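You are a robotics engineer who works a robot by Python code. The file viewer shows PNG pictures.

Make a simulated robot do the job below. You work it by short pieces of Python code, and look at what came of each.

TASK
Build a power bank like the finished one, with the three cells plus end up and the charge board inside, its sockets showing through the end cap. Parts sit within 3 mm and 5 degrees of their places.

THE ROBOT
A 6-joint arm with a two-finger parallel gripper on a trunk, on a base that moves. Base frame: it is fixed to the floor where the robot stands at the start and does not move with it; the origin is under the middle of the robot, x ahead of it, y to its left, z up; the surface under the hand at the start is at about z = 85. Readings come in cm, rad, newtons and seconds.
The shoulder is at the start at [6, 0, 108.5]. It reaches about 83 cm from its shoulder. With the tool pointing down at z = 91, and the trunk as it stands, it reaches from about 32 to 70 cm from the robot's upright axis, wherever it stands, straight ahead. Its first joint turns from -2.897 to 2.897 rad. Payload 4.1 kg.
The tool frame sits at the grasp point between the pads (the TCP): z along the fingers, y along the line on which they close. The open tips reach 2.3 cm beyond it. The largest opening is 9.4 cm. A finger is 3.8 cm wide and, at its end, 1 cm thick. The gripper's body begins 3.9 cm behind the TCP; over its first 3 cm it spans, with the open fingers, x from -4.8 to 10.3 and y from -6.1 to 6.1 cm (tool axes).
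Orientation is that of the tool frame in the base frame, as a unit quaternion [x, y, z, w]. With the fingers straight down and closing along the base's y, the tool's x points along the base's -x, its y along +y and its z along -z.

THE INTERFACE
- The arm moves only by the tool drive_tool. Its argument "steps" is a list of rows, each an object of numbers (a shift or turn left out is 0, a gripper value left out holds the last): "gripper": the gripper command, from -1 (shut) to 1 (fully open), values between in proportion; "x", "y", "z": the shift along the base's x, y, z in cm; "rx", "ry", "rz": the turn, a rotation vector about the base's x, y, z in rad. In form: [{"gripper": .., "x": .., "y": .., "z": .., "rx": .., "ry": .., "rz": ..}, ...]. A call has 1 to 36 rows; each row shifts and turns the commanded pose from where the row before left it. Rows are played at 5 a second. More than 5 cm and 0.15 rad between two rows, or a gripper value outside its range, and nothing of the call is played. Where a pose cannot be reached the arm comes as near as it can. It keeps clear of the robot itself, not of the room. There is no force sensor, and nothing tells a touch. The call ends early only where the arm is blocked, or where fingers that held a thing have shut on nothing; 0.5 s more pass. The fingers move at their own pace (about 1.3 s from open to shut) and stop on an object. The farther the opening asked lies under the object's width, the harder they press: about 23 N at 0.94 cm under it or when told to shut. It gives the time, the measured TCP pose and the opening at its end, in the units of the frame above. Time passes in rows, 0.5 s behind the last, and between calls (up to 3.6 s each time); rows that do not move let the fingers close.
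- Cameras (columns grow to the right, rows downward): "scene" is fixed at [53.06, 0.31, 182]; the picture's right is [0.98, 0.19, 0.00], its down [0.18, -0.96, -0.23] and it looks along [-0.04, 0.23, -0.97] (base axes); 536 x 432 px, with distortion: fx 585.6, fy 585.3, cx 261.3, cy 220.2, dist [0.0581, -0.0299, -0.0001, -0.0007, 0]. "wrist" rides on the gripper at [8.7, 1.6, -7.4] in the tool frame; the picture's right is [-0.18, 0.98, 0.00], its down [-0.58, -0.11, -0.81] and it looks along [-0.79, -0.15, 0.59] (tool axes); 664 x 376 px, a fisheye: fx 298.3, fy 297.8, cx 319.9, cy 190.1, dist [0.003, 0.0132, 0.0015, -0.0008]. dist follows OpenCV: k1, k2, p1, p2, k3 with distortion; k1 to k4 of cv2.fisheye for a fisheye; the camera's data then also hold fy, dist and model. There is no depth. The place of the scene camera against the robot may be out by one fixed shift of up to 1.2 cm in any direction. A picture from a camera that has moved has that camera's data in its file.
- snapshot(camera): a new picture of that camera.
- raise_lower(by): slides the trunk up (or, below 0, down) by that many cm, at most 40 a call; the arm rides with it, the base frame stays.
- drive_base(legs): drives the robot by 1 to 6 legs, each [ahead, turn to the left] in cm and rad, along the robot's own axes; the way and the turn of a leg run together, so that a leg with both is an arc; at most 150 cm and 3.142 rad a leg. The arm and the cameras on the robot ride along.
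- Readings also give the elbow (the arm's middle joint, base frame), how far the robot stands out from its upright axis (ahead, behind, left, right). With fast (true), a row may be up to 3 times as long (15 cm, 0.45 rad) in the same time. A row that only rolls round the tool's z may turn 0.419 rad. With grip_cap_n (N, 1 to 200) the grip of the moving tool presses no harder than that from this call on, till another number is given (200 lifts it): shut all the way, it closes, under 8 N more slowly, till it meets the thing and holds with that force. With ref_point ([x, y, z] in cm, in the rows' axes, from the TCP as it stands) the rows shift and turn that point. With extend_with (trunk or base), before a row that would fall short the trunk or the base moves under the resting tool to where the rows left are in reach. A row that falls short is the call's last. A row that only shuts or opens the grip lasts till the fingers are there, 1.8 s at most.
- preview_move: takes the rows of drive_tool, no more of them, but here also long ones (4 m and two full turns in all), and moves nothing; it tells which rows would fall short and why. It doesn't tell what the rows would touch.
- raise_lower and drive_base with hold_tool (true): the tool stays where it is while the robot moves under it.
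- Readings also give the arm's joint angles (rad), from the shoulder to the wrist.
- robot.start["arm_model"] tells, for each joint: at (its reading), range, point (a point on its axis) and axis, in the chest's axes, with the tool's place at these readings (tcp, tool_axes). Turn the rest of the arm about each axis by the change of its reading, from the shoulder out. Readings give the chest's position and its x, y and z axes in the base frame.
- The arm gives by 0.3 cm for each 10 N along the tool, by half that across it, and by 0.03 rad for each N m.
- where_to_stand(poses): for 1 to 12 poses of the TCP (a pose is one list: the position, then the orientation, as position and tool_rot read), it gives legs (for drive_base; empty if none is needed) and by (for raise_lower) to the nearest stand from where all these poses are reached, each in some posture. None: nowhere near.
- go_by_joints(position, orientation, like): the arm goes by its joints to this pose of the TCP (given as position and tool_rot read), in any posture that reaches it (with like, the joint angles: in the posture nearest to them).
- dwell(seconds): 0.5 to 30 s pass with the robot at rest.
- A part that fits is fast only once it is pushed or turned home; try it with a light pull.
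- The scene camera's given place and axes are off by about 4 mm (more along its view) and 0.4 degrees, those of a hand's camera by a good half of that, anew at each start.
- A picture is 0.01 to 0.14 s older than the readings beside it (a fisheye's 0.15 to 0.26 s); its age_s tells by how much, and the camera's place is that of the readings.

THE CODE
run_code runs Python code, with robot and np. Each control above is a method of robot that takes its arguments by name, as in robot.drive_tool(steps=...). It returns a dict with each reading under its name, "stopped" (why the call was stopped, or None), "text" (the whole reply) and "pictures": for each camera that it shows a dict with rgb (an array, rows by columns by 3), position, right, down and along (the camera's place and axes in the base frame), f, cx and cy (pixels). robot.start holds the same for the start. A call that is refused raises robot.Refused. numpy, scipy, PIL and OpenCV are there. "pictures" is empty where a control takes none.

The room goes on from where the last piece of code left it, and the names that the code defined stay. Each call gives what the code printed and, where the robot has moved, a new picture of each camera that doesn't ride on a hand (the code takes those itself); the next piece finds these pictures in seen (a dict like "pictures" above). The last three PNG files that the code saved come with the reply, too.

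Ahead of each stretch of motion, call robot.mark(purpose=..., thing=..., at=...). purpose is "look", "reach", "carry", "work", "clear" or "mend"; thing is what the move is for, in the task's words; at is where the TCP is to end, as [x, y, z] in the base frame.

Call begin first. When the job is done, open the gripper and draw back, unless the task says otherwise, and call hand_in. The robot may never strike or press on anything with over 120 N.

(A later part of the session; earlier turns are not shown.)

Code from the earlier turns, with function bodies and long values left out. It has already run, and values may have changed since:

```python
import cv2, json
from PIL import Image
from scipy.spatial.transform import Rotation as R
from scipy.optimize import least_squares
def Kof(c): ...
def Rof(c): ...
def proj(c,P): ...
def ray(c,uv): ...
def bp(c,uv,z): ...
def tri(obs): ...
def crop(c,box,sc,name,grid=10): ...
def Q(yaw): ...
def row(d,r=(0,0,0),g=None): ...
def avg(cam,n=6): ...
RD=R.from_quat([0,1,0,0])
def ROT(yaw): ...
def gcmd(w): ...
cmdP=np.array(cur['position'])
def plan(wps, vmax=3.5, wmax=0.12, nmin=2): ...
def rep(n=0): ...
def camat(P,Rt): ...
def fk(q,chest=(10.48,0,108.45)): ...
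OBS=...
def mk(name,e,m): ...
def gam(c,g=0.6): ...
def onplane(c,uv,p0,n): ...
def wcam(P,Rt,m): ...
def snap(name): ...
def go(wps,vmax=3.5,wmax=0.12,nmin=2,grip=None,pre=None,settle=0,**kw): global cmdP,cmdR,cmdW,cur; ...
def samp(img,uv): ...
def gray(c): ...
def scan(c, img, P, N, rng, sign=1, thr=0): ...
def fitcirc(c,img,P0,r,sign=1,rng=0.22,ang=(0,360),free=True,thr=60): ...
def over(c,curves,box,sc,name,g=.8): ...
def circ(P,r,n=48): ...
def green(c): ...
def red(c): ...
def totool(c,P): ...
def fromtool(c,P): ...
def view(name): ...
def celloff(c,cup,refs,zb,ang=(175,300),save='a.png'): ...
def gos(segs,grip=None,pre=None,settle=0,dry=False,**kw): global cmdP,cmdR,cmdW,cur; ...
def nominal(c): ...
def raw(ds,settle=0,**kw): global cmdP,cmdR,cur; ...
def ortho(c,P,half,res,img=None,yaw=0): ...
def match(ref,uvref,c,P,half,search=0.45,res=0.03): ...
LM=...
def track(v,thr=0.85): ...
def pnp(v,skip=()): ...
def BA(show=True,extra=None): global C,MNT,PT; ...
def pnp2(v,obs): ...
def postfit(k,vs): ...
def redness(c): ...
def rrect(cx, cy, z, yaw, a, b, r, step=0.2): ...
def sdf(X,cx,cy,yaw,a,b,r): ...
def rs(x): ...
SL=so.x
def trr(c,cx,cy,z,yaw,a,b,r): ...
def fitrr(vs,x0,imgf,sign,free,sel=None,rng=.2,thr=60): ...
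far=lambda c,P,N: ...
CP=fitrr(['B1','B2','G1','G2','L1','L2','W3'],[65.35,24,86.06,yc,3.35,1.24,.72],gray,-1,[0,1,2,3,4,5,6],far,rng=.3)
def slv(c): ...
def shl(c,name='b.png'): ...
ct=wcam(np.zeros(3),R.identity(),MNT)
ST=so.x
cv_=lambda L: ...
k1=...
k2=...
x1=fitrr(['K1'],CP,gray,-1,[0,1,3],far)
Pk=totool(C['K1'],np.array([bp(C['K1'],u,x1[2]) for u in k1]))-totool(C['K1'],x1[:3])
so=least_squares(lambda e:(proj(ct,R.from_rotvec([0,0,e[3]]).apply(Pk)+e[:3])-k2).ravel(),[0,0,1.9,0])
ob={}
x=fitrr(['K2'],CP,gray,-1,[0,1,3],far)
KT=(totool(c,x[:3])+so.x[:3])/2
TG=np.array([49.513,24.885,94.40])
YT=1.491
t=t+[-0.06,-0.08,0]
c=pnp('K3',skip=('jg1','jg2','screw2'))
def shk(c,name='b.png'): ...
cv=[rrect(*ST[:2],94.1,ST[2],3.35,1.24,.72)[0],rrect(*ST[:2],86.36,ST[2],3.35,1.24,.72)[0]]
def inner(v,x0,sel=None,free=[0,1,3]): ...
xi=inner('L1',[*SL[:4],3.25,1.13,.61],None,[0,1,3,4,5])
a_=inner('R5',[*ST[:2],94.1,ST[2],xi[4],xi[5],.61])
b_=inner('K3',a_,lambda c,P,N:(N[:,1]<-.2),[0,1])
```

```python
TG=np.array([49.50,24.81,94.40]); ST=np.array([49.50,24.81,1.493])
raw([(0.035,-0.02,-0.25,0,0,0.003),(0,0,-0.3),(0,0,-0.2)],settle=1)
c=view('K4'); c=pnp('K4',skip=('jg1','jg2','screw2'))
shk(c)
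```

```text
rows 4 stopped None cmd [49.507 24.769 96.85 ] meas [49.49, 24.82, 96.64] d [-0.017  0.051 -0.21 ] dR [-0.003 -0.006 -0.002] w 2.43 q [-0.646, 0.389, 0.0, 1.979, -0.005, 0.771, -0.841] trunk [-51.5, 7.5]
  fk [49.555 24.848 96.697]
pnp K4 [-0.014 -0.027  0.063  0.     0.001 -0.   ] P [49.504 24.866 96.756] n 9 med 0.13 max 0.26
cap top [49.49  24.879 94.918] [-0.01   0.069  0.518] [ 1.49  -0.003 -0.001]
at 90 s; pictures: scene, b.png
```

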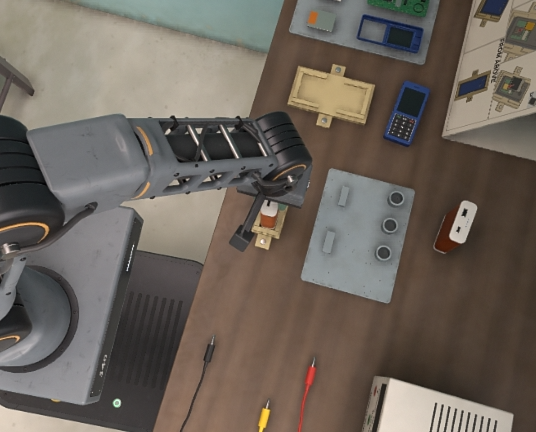

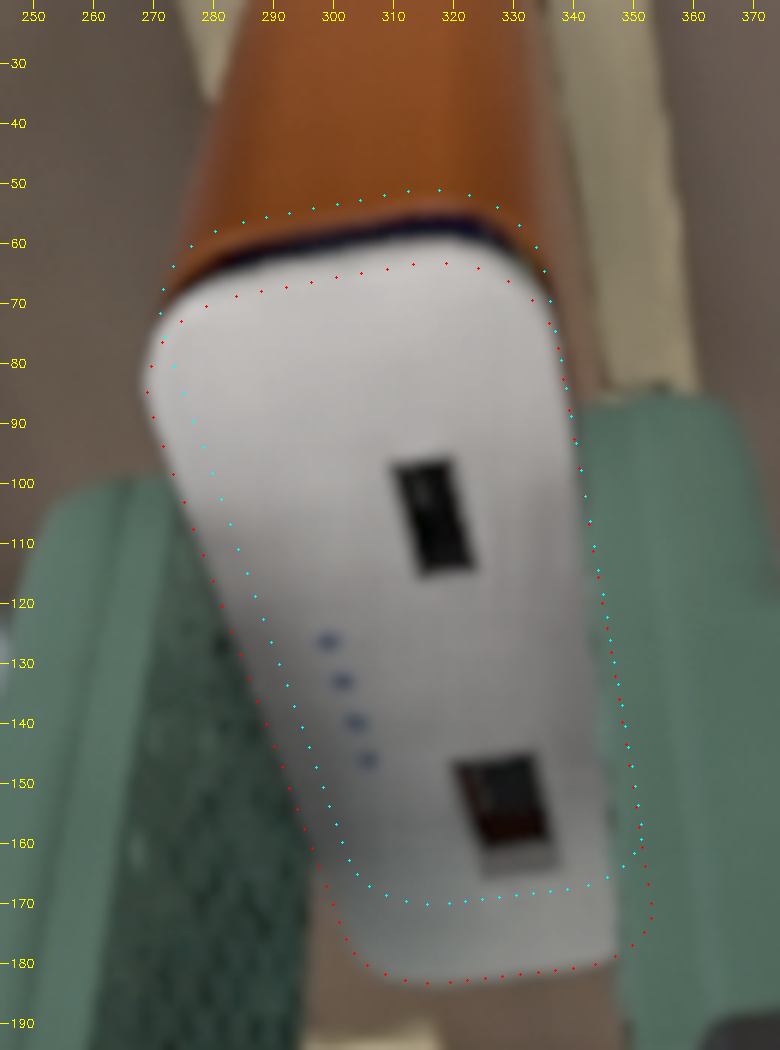

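```python
robot.mark(purpose='work',thing='end cap',at=[49.5,24.85,96.24])
raw([(0,-0.025,-0.2),(0,0,-0.2),(-0.02,0,-0.25),(-0.02,0,-0.25)],settle=1)
c=view('K5'); c=pnp('K5',skip=('jg1','jg2','screw2'))
shk(c)
```

```text
rows 5 stopped None cmd [49.467 24.744 95.95 ] meas [49.63, 24.92, 96.5] d [0.163 0.176 0.55 ] dR [ 0.001 -0.001 -0.002] w 2.43 q [-0.644, 0.396, 0.0, 1.979, 0.002, 0.766, -0.848] trunk [-51.5, 7.5]
  fk [49.557 24.853 96.408]
pnp K5 [-0.047 -0.05   0.074  0.     0.    -0.   ] P [49.503 24.848 96.522] n 10 med 0.18 max 0.27
cap top [49.486 24.868 94.684] [-0.014  0.058  0.284] [ 1.491 -0.001  0.002]
at 91 s; pictures: scene, b.png
```

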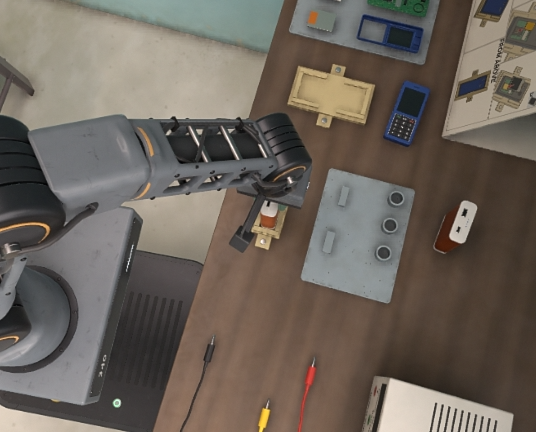

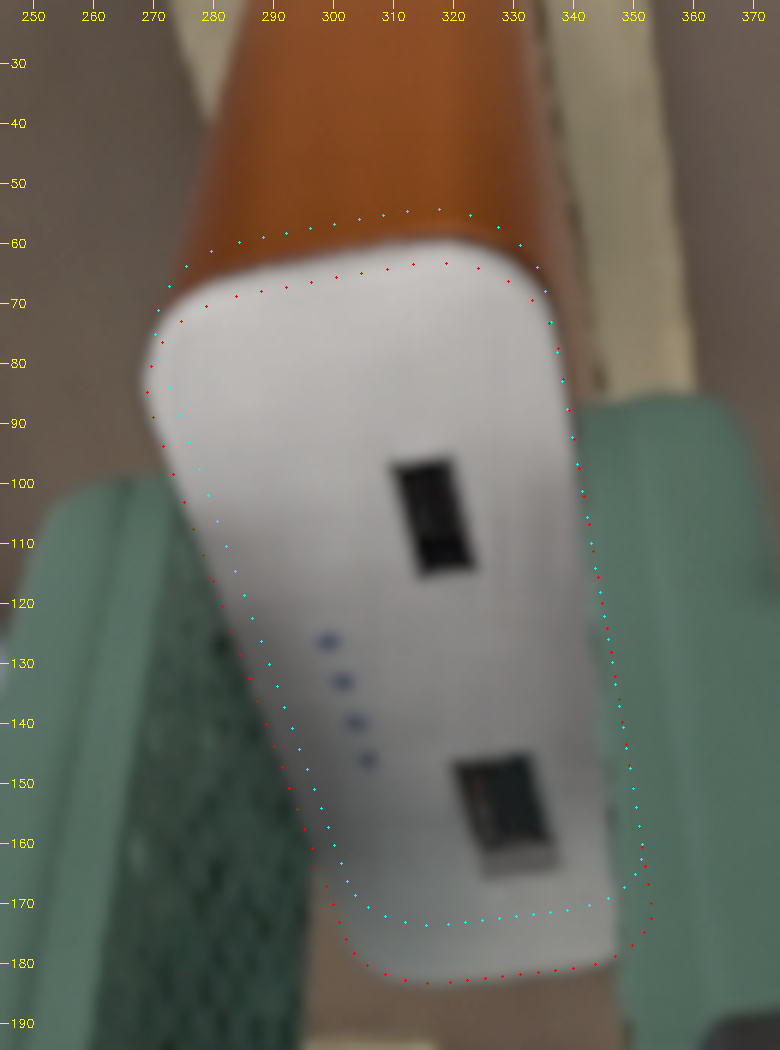

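```python
ct=wcam(np.zeros(3),R.identity(),MNT)
sk=np.array([onplane(ct,u,(0,0,0.53),(0,0,1)) for u in [(309.5,118.7),(318.6,117.3),(323,136.2),(314.3,137.3),(320,168),(335.3,166),(338.9,185.8),(325,187)]])
HT=np.array([onplane(ct,uv,(0,0,1.845),(0,0,1)) for uv in ((306.7,151.7),(295.5,116.7))]); sk[:,0]-=HT[:,0].mean(); print(sk)
s5=np.array([bp(C['R5'],np.array(u)/8-.5+[255,30],94.34) for u in [(493,526),(552,513),(587,645),(530,652),(556,884),(655,873),(695,1027),(588,1038)]])
print('sockets in cap frame'); print(totool(c,s5)-KT); print('ports'); print(Pk[:8])
print(totool(c,s5)[:,:2]-KT[:2]-sk[:,:2])
a=crop(gam(C['K5'],.4),(300,88,346,172),12,None); b=crop(gam(C['K4'],.4),(300,88,346,172),12,None)
for im_,cc in ((a,C['K5']),(b,C['K4'])):
    for u in (proj(cc,s5)-[300,88]+.5)*12: cv2.circle(im_,(int(u[0]),int(u[1])),2,(255,0,0),-1)
Image.fromarray(np.hstack([b,a])).save('a.png')
```

```text
[[ 1.9    0.149  0.53 ]
 [ 1.902  0.466  0.53 ]
 [ 0.993  0.455  0.53 ]
 [ 0.997  0.134  0.53 ]
 [-0.74   0.018  0.53 ]
 [-0.732  0.649  0.53 ]
 [-2.08   0.612  0.53 ]
 [-2.053 -0.004  0.53 ]]
sockets in cap frame
[[ 2.019  0.116  0.339]
 [ 2.046  0.432  0.339]
 [ 1.14   0.464  0.341]
 [ 1.146  0.152  0.341]
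 [-0.631 -0.016  0.345]
 [-0.644  0.579  0.345]
 [-2.04   0.638  0.348]
 [-2.024 -0.051  0.348]]
ports
[[ 1.994  0.09   0.001]
 [ 1.953  0.518  0.001]
 [ 0.995  0.492  0.001]
 [ 1.011  0.076  0.   ]
 [-0.732 -0.027 -0.   ]
 [-0.749  0.633 -0.   ]
 [-2.1    0.601 -0.001]
 [-2.073 -0.059 -0.001]]
[[ 0.119 -0.033]
 [ 0.144 -0.035]
 [ 0.147  0.01 ]
 [ 0.149  0.018]
 [ 0.109 -0.034]
 [ 0.088 -0.07 ]
 [ 0.04   0.026]
 [ 0.029 -0.047]]
at 91 s; pictures: a.png
```

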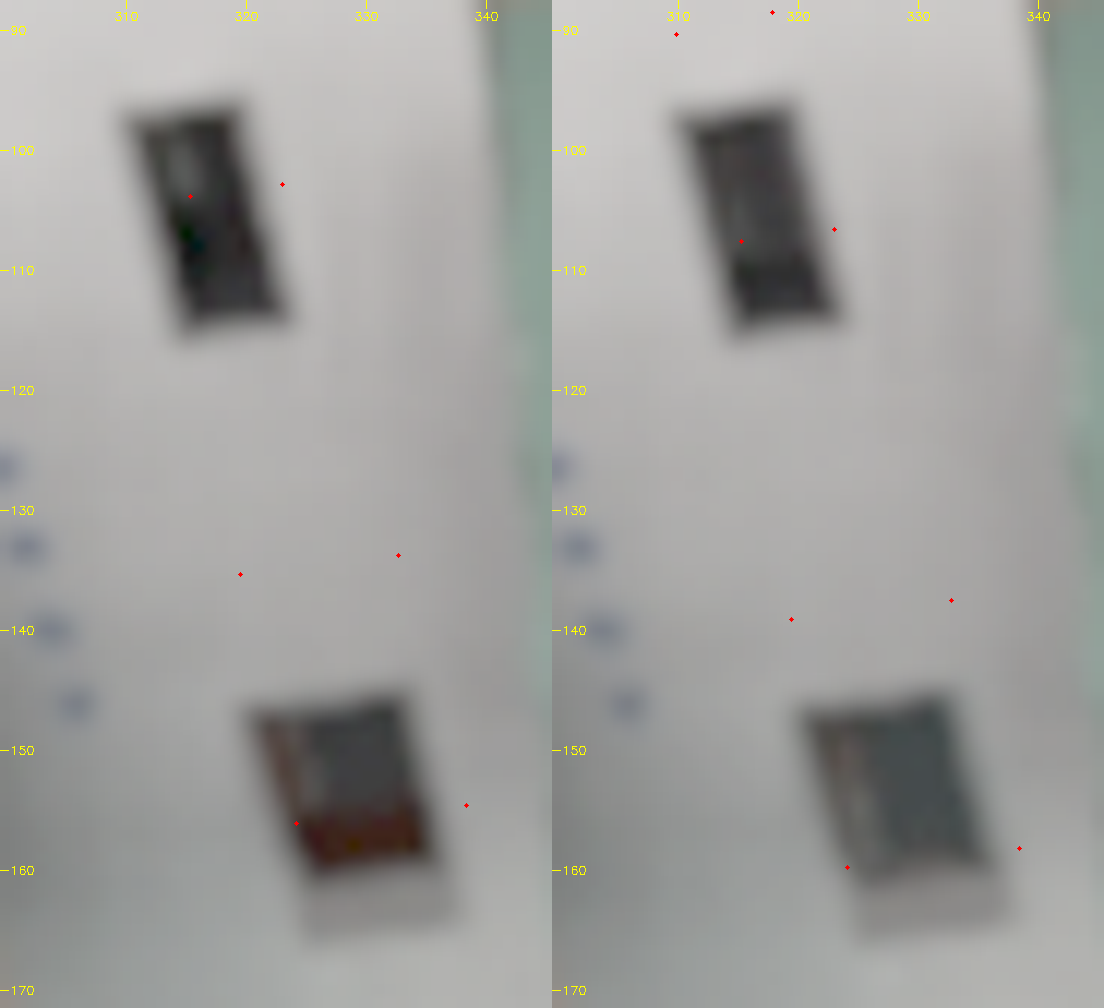

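```python
raw([(0.03,0,0.45),(0.02,-0.03,0.4),(0.01,-0.07,0),(0,0,-0.2),(0,0,-0.2),(0,0,-0.15)],settle=1)
c=view('K6'); c=pnp('K6',skip=('jg1','jg2','screw2'))
shk(c)
def ports(vs):
    ims=[]
    for v in vs:
        im_=crop(gam(C[v],.4),(300,88,346,172),12,None)
        for u in (proj(C[v],s5)-[300,88]+.5)*12: cv2.circle(im_,(int(u[0]),int(u[1])),2,(255,0,0),-1)
        ims.append(im_)
    Image.fromarray(np.hstack(ims)).save('a.png')
ports(['K5','K6'])
```

```text
rows 7 stopped None cmd [49.527 24.644 96.25 ] meas [49.58, 24.77, 96.68] d [0.053 0.126 0.43 ] dR [-0.    -0.003 -0.002] w 2.43 q [-0.642, 0.391, 0.0, 1.981, -0.002, 0.766, -0.846] trunk [-51.5, 7.5]
  fk [49.62  24.737 96.562]
pnp K6 [-0.039 -0.021 -0.029 -0.001  0.     0.   ] P [49.556 24.752 96.542] n 10 med 0.13 max 0.34
cap top [49.543 24.767 94.704] [ 0.043 -0.043  0.304] [ 1.49  -0.003 -0.   ]
at 92 s; pictures: scene, b.png, a.png
```

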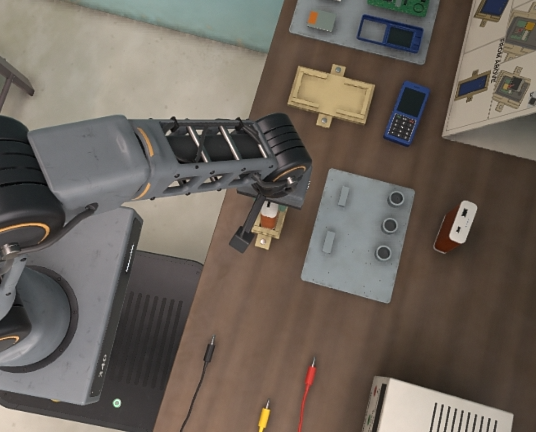

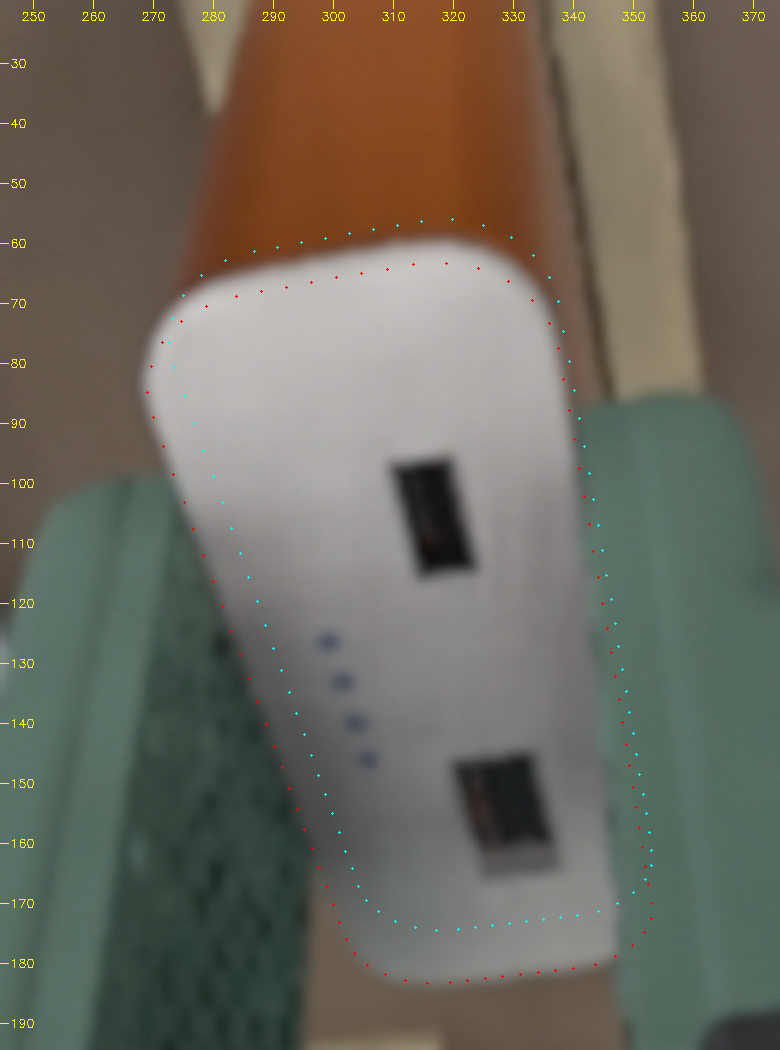

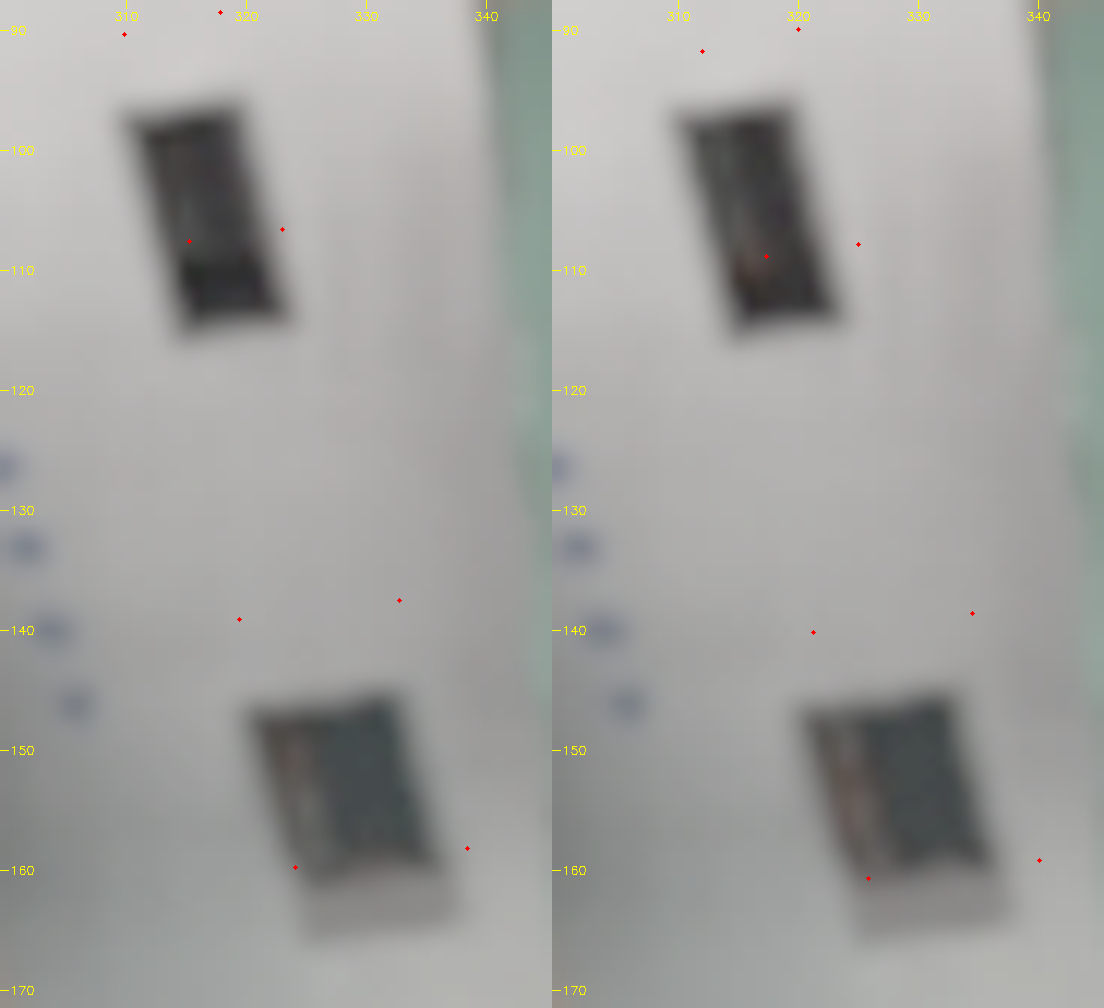

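```python
raw([(0,0,0.3),(-0.02,0,0.25),(-0.02,0.015,0),(0,0,-0.2),(0,0,-0.2),(0,0,-0.15)],settle=1)
c=view('K7'); c=pnp('K7',skip=('jg1','jg2','screw2'))
shk(c)
ports(['K6','K7']); print((totool(c,s5)[:,:2]-KT[:2]-sk[:,:2]).mean(0))
```

```text
rows 7 stopped None cmd [49.487 24.659 96.25 ] meas [49.58, 24.76, 96.68] d [0.093 0.101 0.43 ] dR [ 0.001 -0.004 -0.002] w 2.43 q [-0.642, 0.391, 0.0, 1.983, -0.002, 0.766, -0.848] trunk [-51.5, 7.5]
  fk [49.557 24.689 96.51 ]
pnp K7 [ 0.004 -0.002  0.018  0.     0.    -0.001] P [49.558 24.736 96.555] n 10 med 0.12 max 0.26
cap top [49.544 24.752 94.717] [ 0.044 -0.058  0.317] [ 1.49  -0.003  0.   ]
[-0.007  0.048]
at 94 s; pictures: scene, b.png, a.png
```

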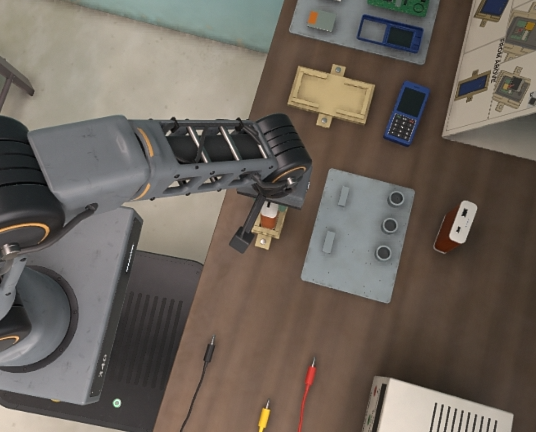

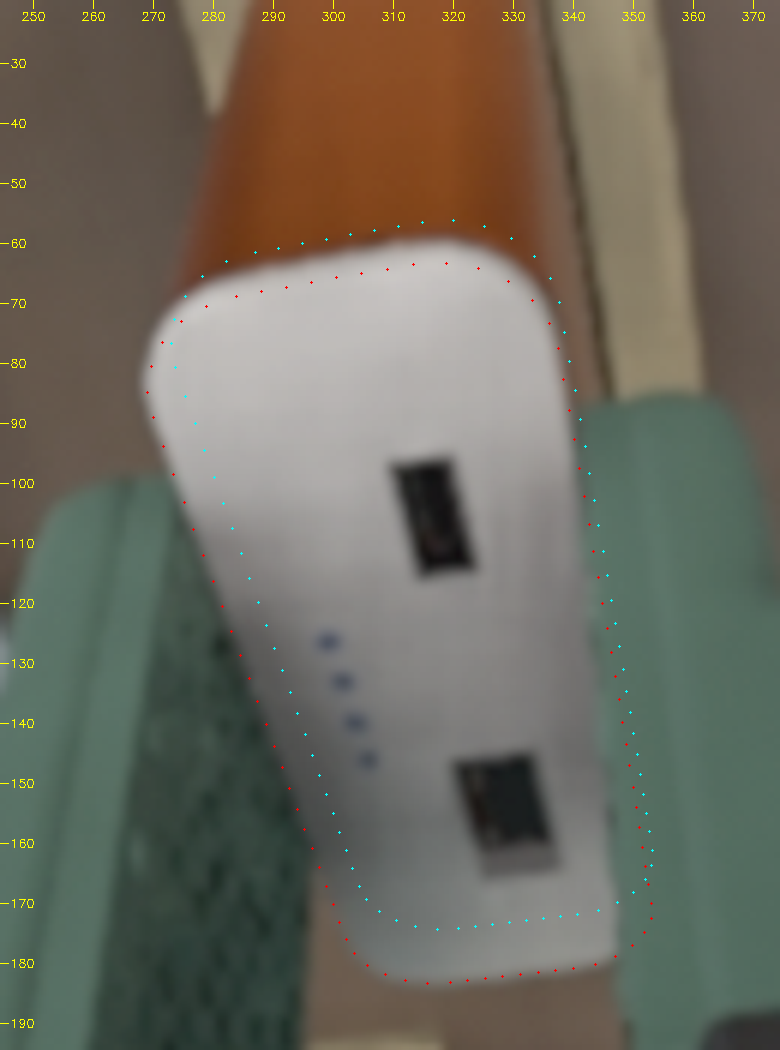

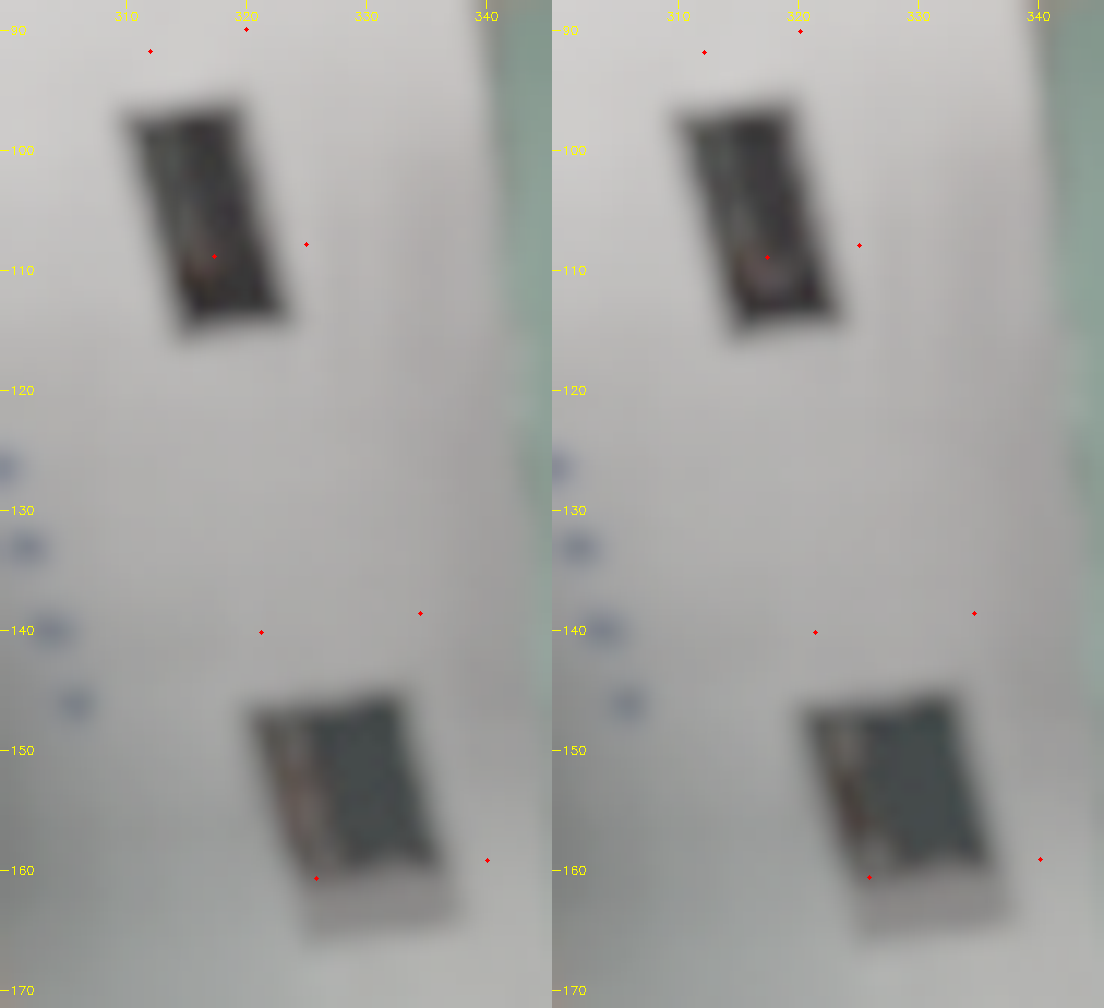

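```python
raw([(-0.04,0.01,0.2),(-0.04,0.01,0),(-0.04,0.01,0),(0,0,-0.3),(0,0,-0.3)],settle=1)
c=view('K8'); c=pnp('K8',skip=('jg1','jg2','screw2'))
shk(c)
ports(['K7','K8']); print((totool(c,s5)[:,:2]-KT[:2]-sk[:,:2]).mean(0))
```

```text
rows 6 stopped None cmd [49.367 24.689 95.85 ] meas [49.5, 24.83, 96.67] d [0.133 0.141 0.82 ] dR [-0.    -0.003 -0.002] w 2.43 q [-0.644, 0.394, 0.0, 1.981, -0.002, 0.764, -0.845] trunk [-51.5, 7.5]
  fk [49.571 24.803 96.438]
pnp K8 [-0.024 -0.095  0.027 -0.     0.001 -0.   ] P [49.495 24.741 96.517] n 10 med 0.15 max 0.40
cap top [49.481 24.758 94.678] [-0.019 -0.052  0.278] [ 1.491 -0.002  0.   ]
[-0.007 -0.016]
at 95 s; pictures: scene, b.png, a.png
```

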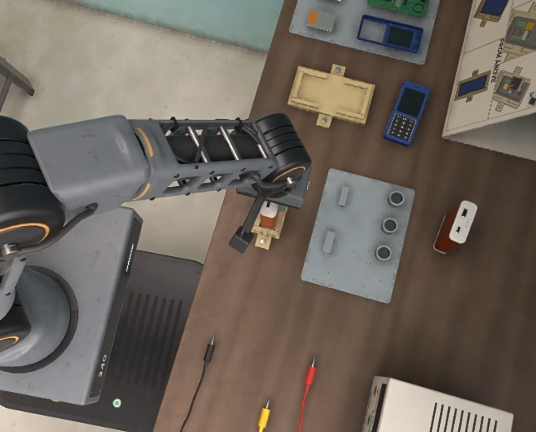

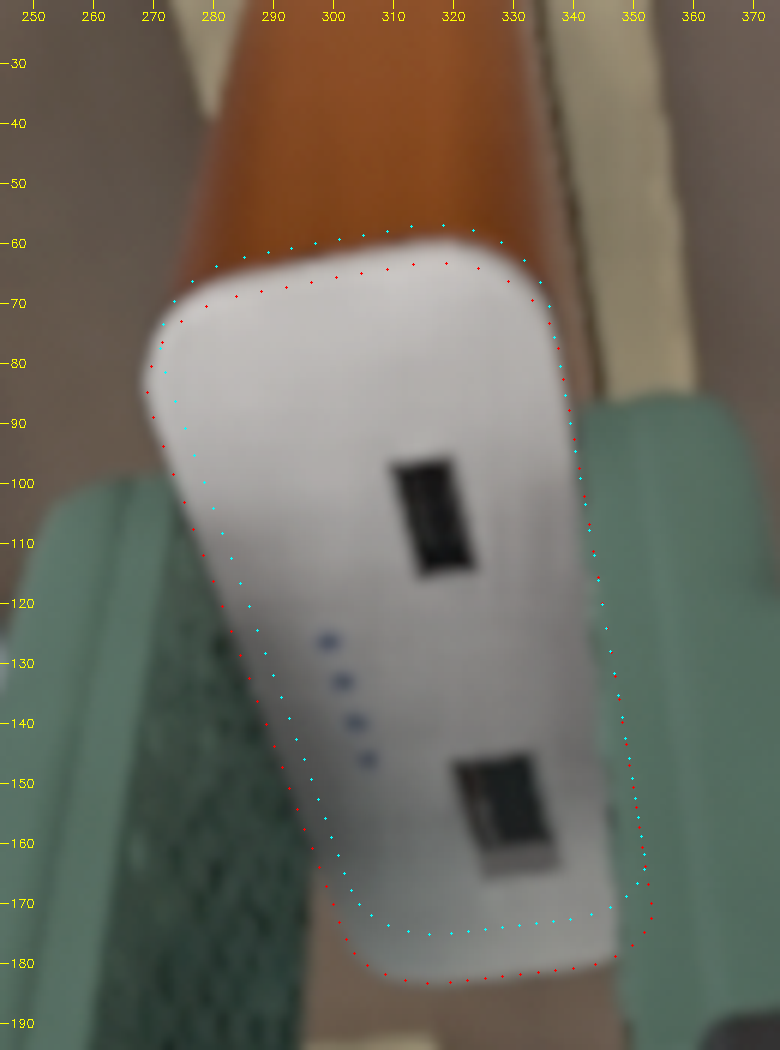

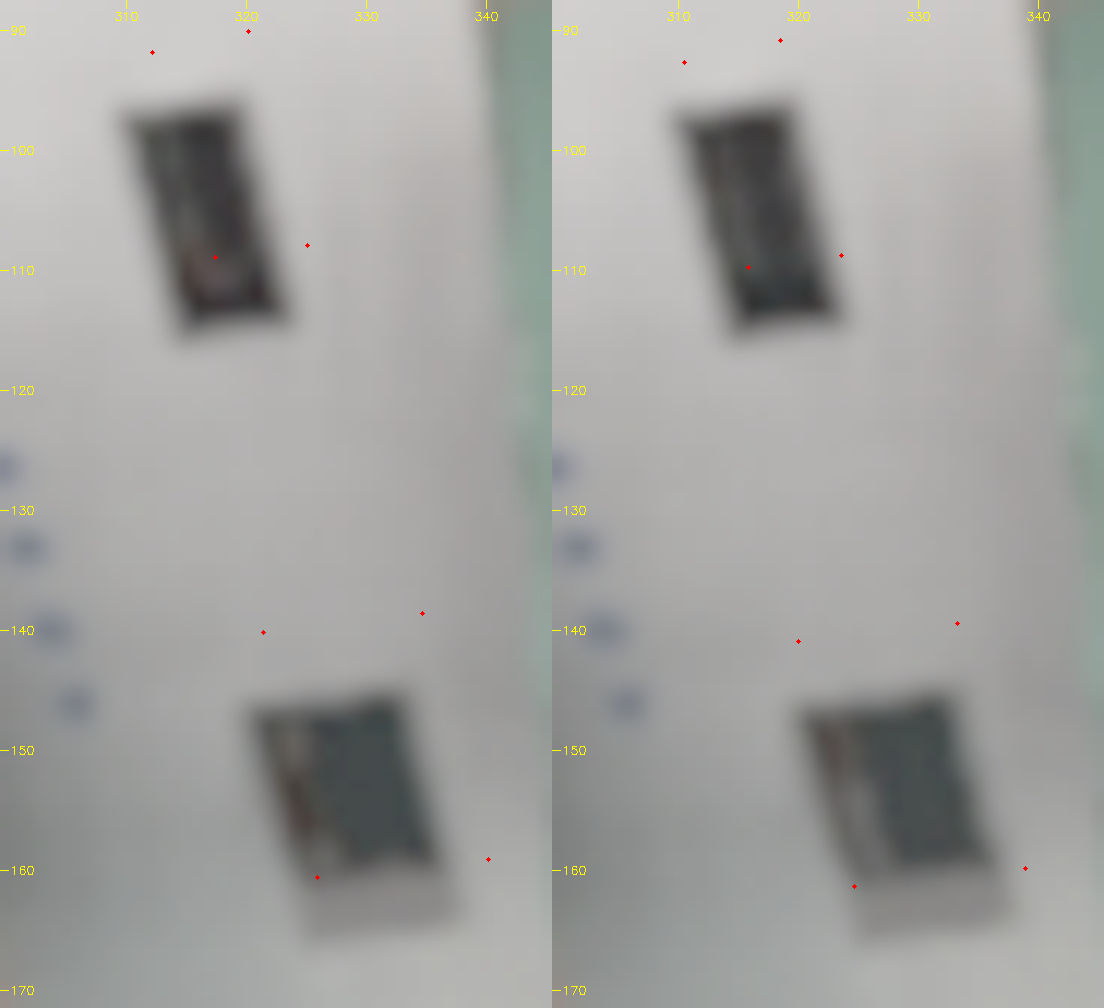

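```python
rows=[row((0.07,0.03,0.35)),row((0.05,0.03,0.3)),dict(gripper=gcmd(3.1)),row((0,0,0.6)),row((0,0,0.7)),row((0,0,0))]
cur=robot.drive_tool(steps=rows); cmdP=cmdP+[.12,.06,1.95]; cmdW=3.1; rep()
c=view('K9'); c=pnp('K9',skip=('jg1','jg2','screw2'))
xk=fitrr(['K9'],[49.5,24.8,94.55,1.491,*CP[4:]],gray,-1,[0,1,2,3],far,rng=.3)
over(c,[rrect(*xk)[0]],(235,30,385,190),6,'b.png',.7)
```

```text
rows 0 stopped None cmd [49.487 24.749 97.8  ] meas [49.59, 24.64, 97.75] d [ 0.103 -0.109 -0.05 ] dR [-0.001 -0.001 -0.002] w 3.14 q [-0.642, 0.368, 0.0, 1.976, -0.002, 0.798, -0.846] trunk [-51.5, 7.5]
pnp K9 [ 0.031  0.099 -0.263 -0.     0.001 -0.   ] P [49.582 24.783 97.412] n 8 med 0.16 max 0.43
fit [49.573 24.97  94.58   1.493  3.353  1.257  0.731] n 43 inl 41
at 97 s; pictures: scene, b.png
```

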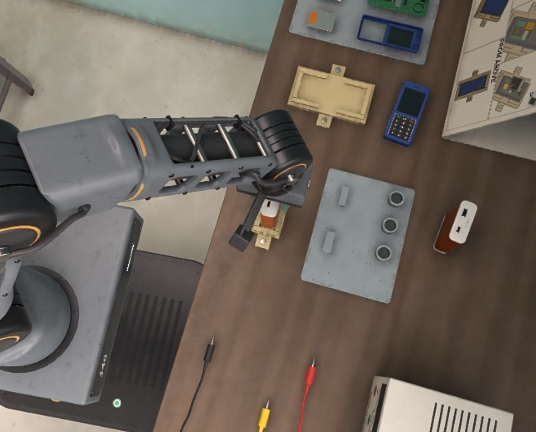

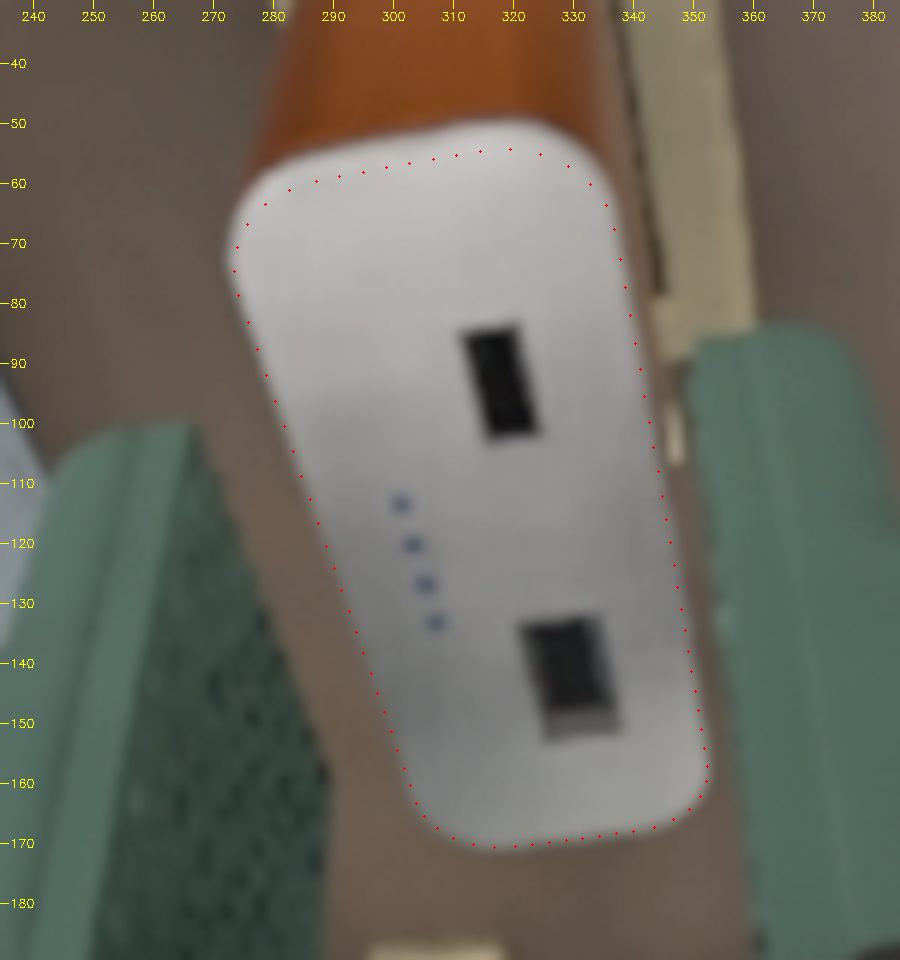

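```python
def capfit(c,kk):
    so=least_squares(lambda e:(proj(ct,R.from_rotvec([0,0,e[3]]).apply(Pk)+e[:3])-kk).ravel(),[0,0,2.5,0]); print('cap in tool',so.x,so.fun.std(),'world',fromtool(c,so.x[:3]))
capfit(c,cv_([(460,331),(519,323),(542,436),(486,443),(516,625),(600,614),(624,733),(543,741),(402,504),(413,545),(426,584),(437,623)]))
robot.mark(purpose='work',thing='end cap',at=[49.5,24.82,96.75])
rows=[dict(gripper=gcmd(1.3)),row((-0.04,0,-0.5)),row((-0.02,0,-0.4)),row((-0.02,0,-0.3)),row((-0.02,0,-0.3)),row((-0.02,0,-0.25)),row((0,0,0))]
cur=robot.drive_tool(steps=rows); cmdP=cmdP+[-.12,0,-1.75]; cmdW=1.3; rep()
c=view('K10'); c=pnp('K10',skip=('jg1','jg2','screw2'))
crop(gam(c,.7),(235,30,385,190),6,'b.png');
```

```text
cap in tool [-0.075  0.048  2.728 -0.002] 0.21208434950573252 world [49.541 24.857 94.683]
rows 0 stopped None cmd [49.367 24.749 96.05 ] meas [49.59, 24.9, 96.9] d [0.223 0.151 0.85 ] dR [ 0.001 -0.007 -0.002] w 1.26 q [-0.646, 0.387, 0.0, 1.977, -0.003, 0.771, -0.843] trunk [-51.5, 7.5]
pnp K10 [-0.042 -0.11  -0.003  0.001  0.001 -0.001] P [49.547 24.829 96.882] n 9 med 0.10 max 0.26
at 99 s; pictures: scene, b.png
```

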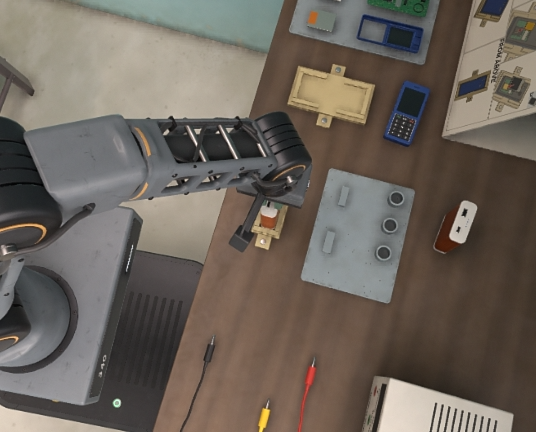

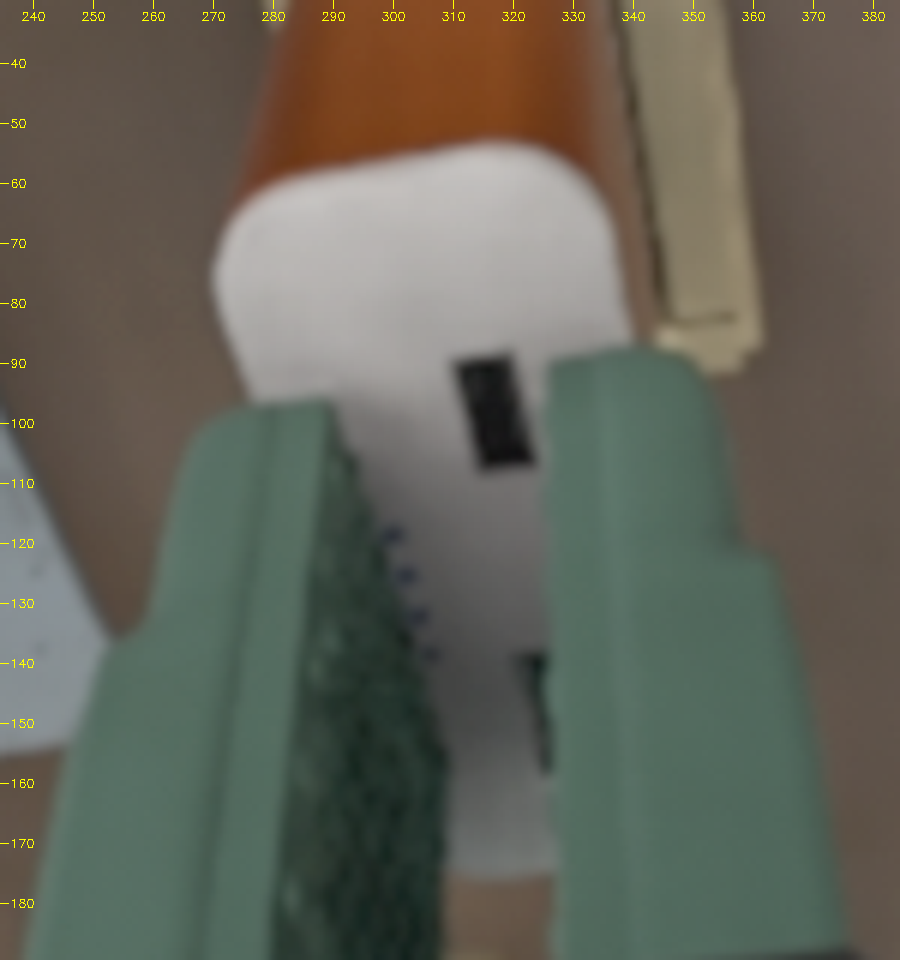

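```python
def capfit(c,kk,idx=slice(None)):
    so=least_squares(lambda e:(proj(ct,R.from_rotvec([0,0,e[3]]).apply(Pk[idx])+e[:3])-kk).ravel(),[0,0,2.5,0]); print('cap in tool',so.x,so.fun.std(),'world',fromtool(c,so.x[:3])); return so.x
e=capfit(c,cv_([(455,362),(514,355),(537,466),(478,474),(394,535),(406,577),(419,616),(431,654)]),[0,1,2,3,8,9,10,11])
# near (lower) and far (upper) end edges against those of the held cap in K4
def ends(c,z0):
    o=dict(ct); o['rgb']=c['rgb']; ys=np.linspace(-.3,.3,7); N=np.tile([1.,0,0],(7,1)); bl=c['rgb'][...,2].astype(float)
    t1,_,_=scan(o,bl,np.c_[np.full(7,3.35),ys,np.full(7,z0+.3)],N,.4,-1); t2,_,_=scan(o,bl,np.c_[np.full(7,-3.35),ys-.35,np.full(7,z0)],-N,.5,-1)
    xn=3.35+np.median(t1); xf=-3.35-np.median(t2); p_=ct['position']; kn=(xn-p_[0])/(z0+.3-p_[2]); kf=(xf-p_[0])/(z0-p_[2])
    return xn,xf,kn,kf
xn,xf,_,_=ends(C['K8'],KT[2]); L0=xn-xf; m0_=(xn+xf)/2; print(L0,m0_)
def capz(v,z0):
    xn,xf,kn,kf=ends(C[v],z0); dz=(L0-(xn-xf))/(kn-kf); P_=np.array([(xn+xf+(kn+kf)*dz)/2-m0_+KT[0],0,z0+dz]); print(v,P_,fromtool(C[v],P_))
capz('K9',2.75); capz('K10',2.3)
print(totool(c,s5)-e[:3])
sn=avg('scene'); crop(sn,(245,185,300,250),14,'a.png');
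```

```text
cap in tool [-0.137 -0.01   2.46   0.004] 0.25434426084489586 world [49.581 24.972 94.422]
6.676666666666667 -0.02833333333333332
K9 [-0.046  0.     2.706] [49.587 24.824 94.706]
K10 [0.008 0.    2.309] [49.559 24.828 94.572]
[[ 2.131  0.2    0.074]
 [ 2.158  0.516  0.072]
 [ 1.252  0.55   0.075]
 [ 1.258  0.237  0.077]
 [-0.52   0.072  0.083]
 [-0.532  0.667  0.08 ]
 [-1.928  0.728  0.085]
 [-1.913  0.04   0.088]]
at 99 s; pictures: a.png
```

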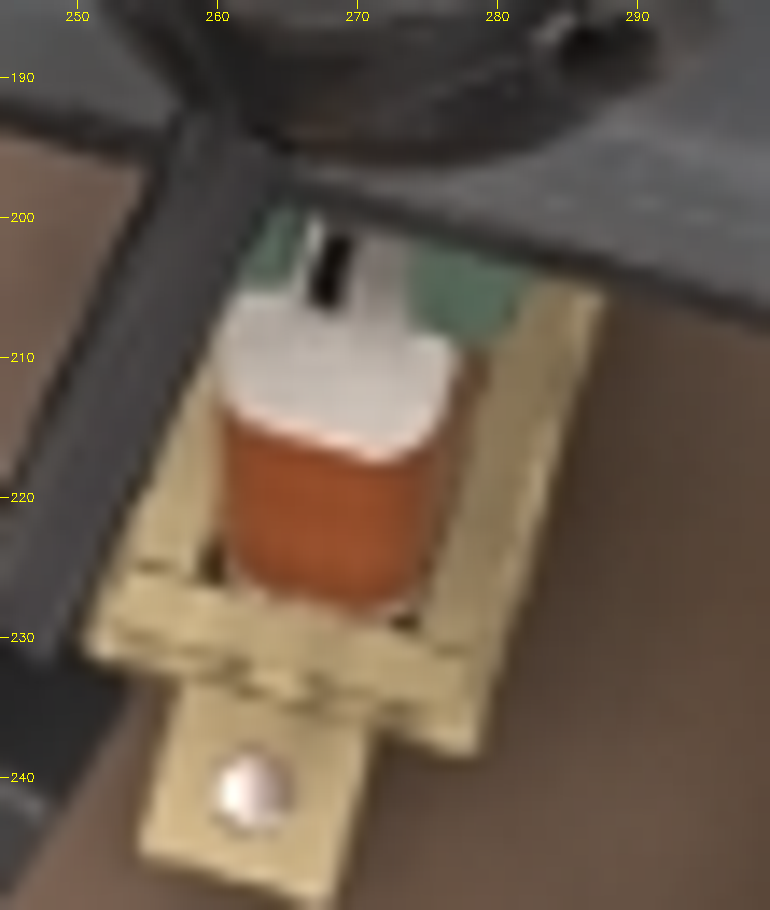

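```python
raw([(-0.05,-0.02,-0.3),(-0.05,-0.02,-0.3)],settle=1)
c=view('K11'); c=pnp('K11',skip=('jg1','jg2','screw2'))
capz('K11',2.3)
crop(gam(c,.7),(235,30,385,190),6,'b.png');
```

```text
rows 3 stopped None cmd [49.267 24.709 95.45 ] meas [49.58, 24.89, 96.9] d [0.313 0.181 1.45 ] dR [ 0.002 -0.009 -0.002] w 1.26 q [-0.646, 0.389, 0.0, 1.977, -0.003, 0.768, -0.841] trunk [-51.5, 7.5]
  fk [49.645 24.947 96.75 ]
pnp K11 [-0.044 -0.108  0.052  0.     0.001 -0.   ] P [49.539 24.835 96.86 ] n 9 med 0.15 max 0.29
K11 [-0.003  0.     2.305] [49.557 24.846 94.556]
at 100 s; pictures: scene, b.png
```

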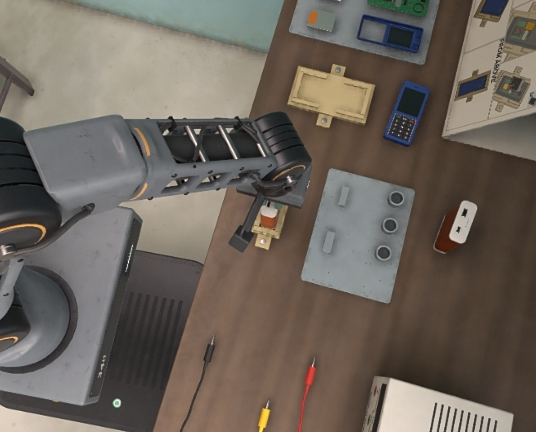

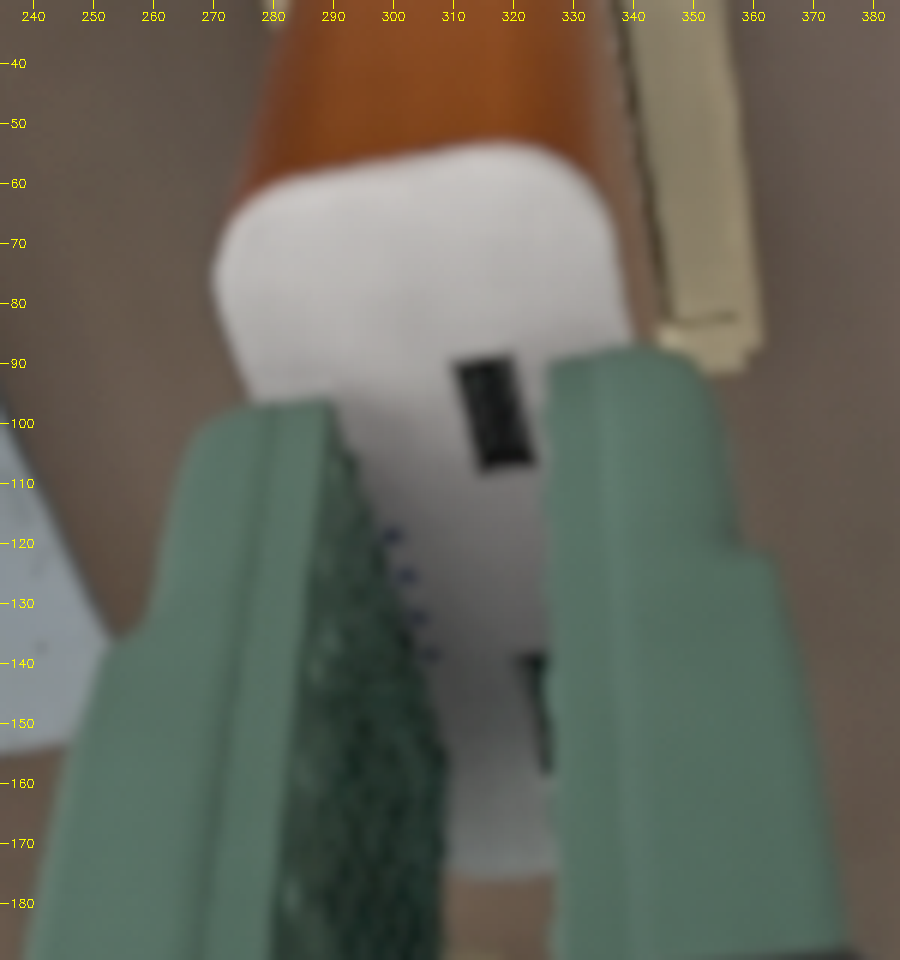

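```python
rows=[row((0.1,0.04,0.7)),row((0.08,0.03,0.7)),row((0,0,0.55)),dict(gripper=gcmd(3.0)),row((0,0,-0.4)),row((0,0,-0.3)),row((0,0,0))]
cur=robot.drive_tool(steps=rows); cmdP=cmdP+[.18,.07,1.25]; cmdW=3.0; rep()
c=view('K12'); c=pnp('K12',skip=('jg1','jg2','screw2'))
capz('K12',2.1)
crop(gam(c,.7),(235,30,385,190),6,'b.png');
a=crop(gam(c,.45),(300,85,346,169),12,None); b=crop(gam(C['G3'],.45),(45,150,120,234),12,None); Image.fromarray(np.hstack([a,b])).save('a.png')
```

```text
rows 0 stopped None cmd [49.447 24.779 96.7  ] meas [49.45, 24.81, 96.54] d [ 0.003  0.031 -0.16 ] dR [-0.003  0.    -0.004] w 3.06 q [-0.646, 0.391, 0.0, 1.981, -0.003, 0.77, -0.841] trunk [-51.5, 7.5]
pnp K12 [ 0.028  0.044  0.172  0.001  0.    -0.   ] P [49.503 24.876 96.704] n 8 med 0.15 max 0.28
K12 [0.042 0.    2.095] [49.502 24.831 94.609]
at 101 s; pictures: scene, b.png, a.png
```

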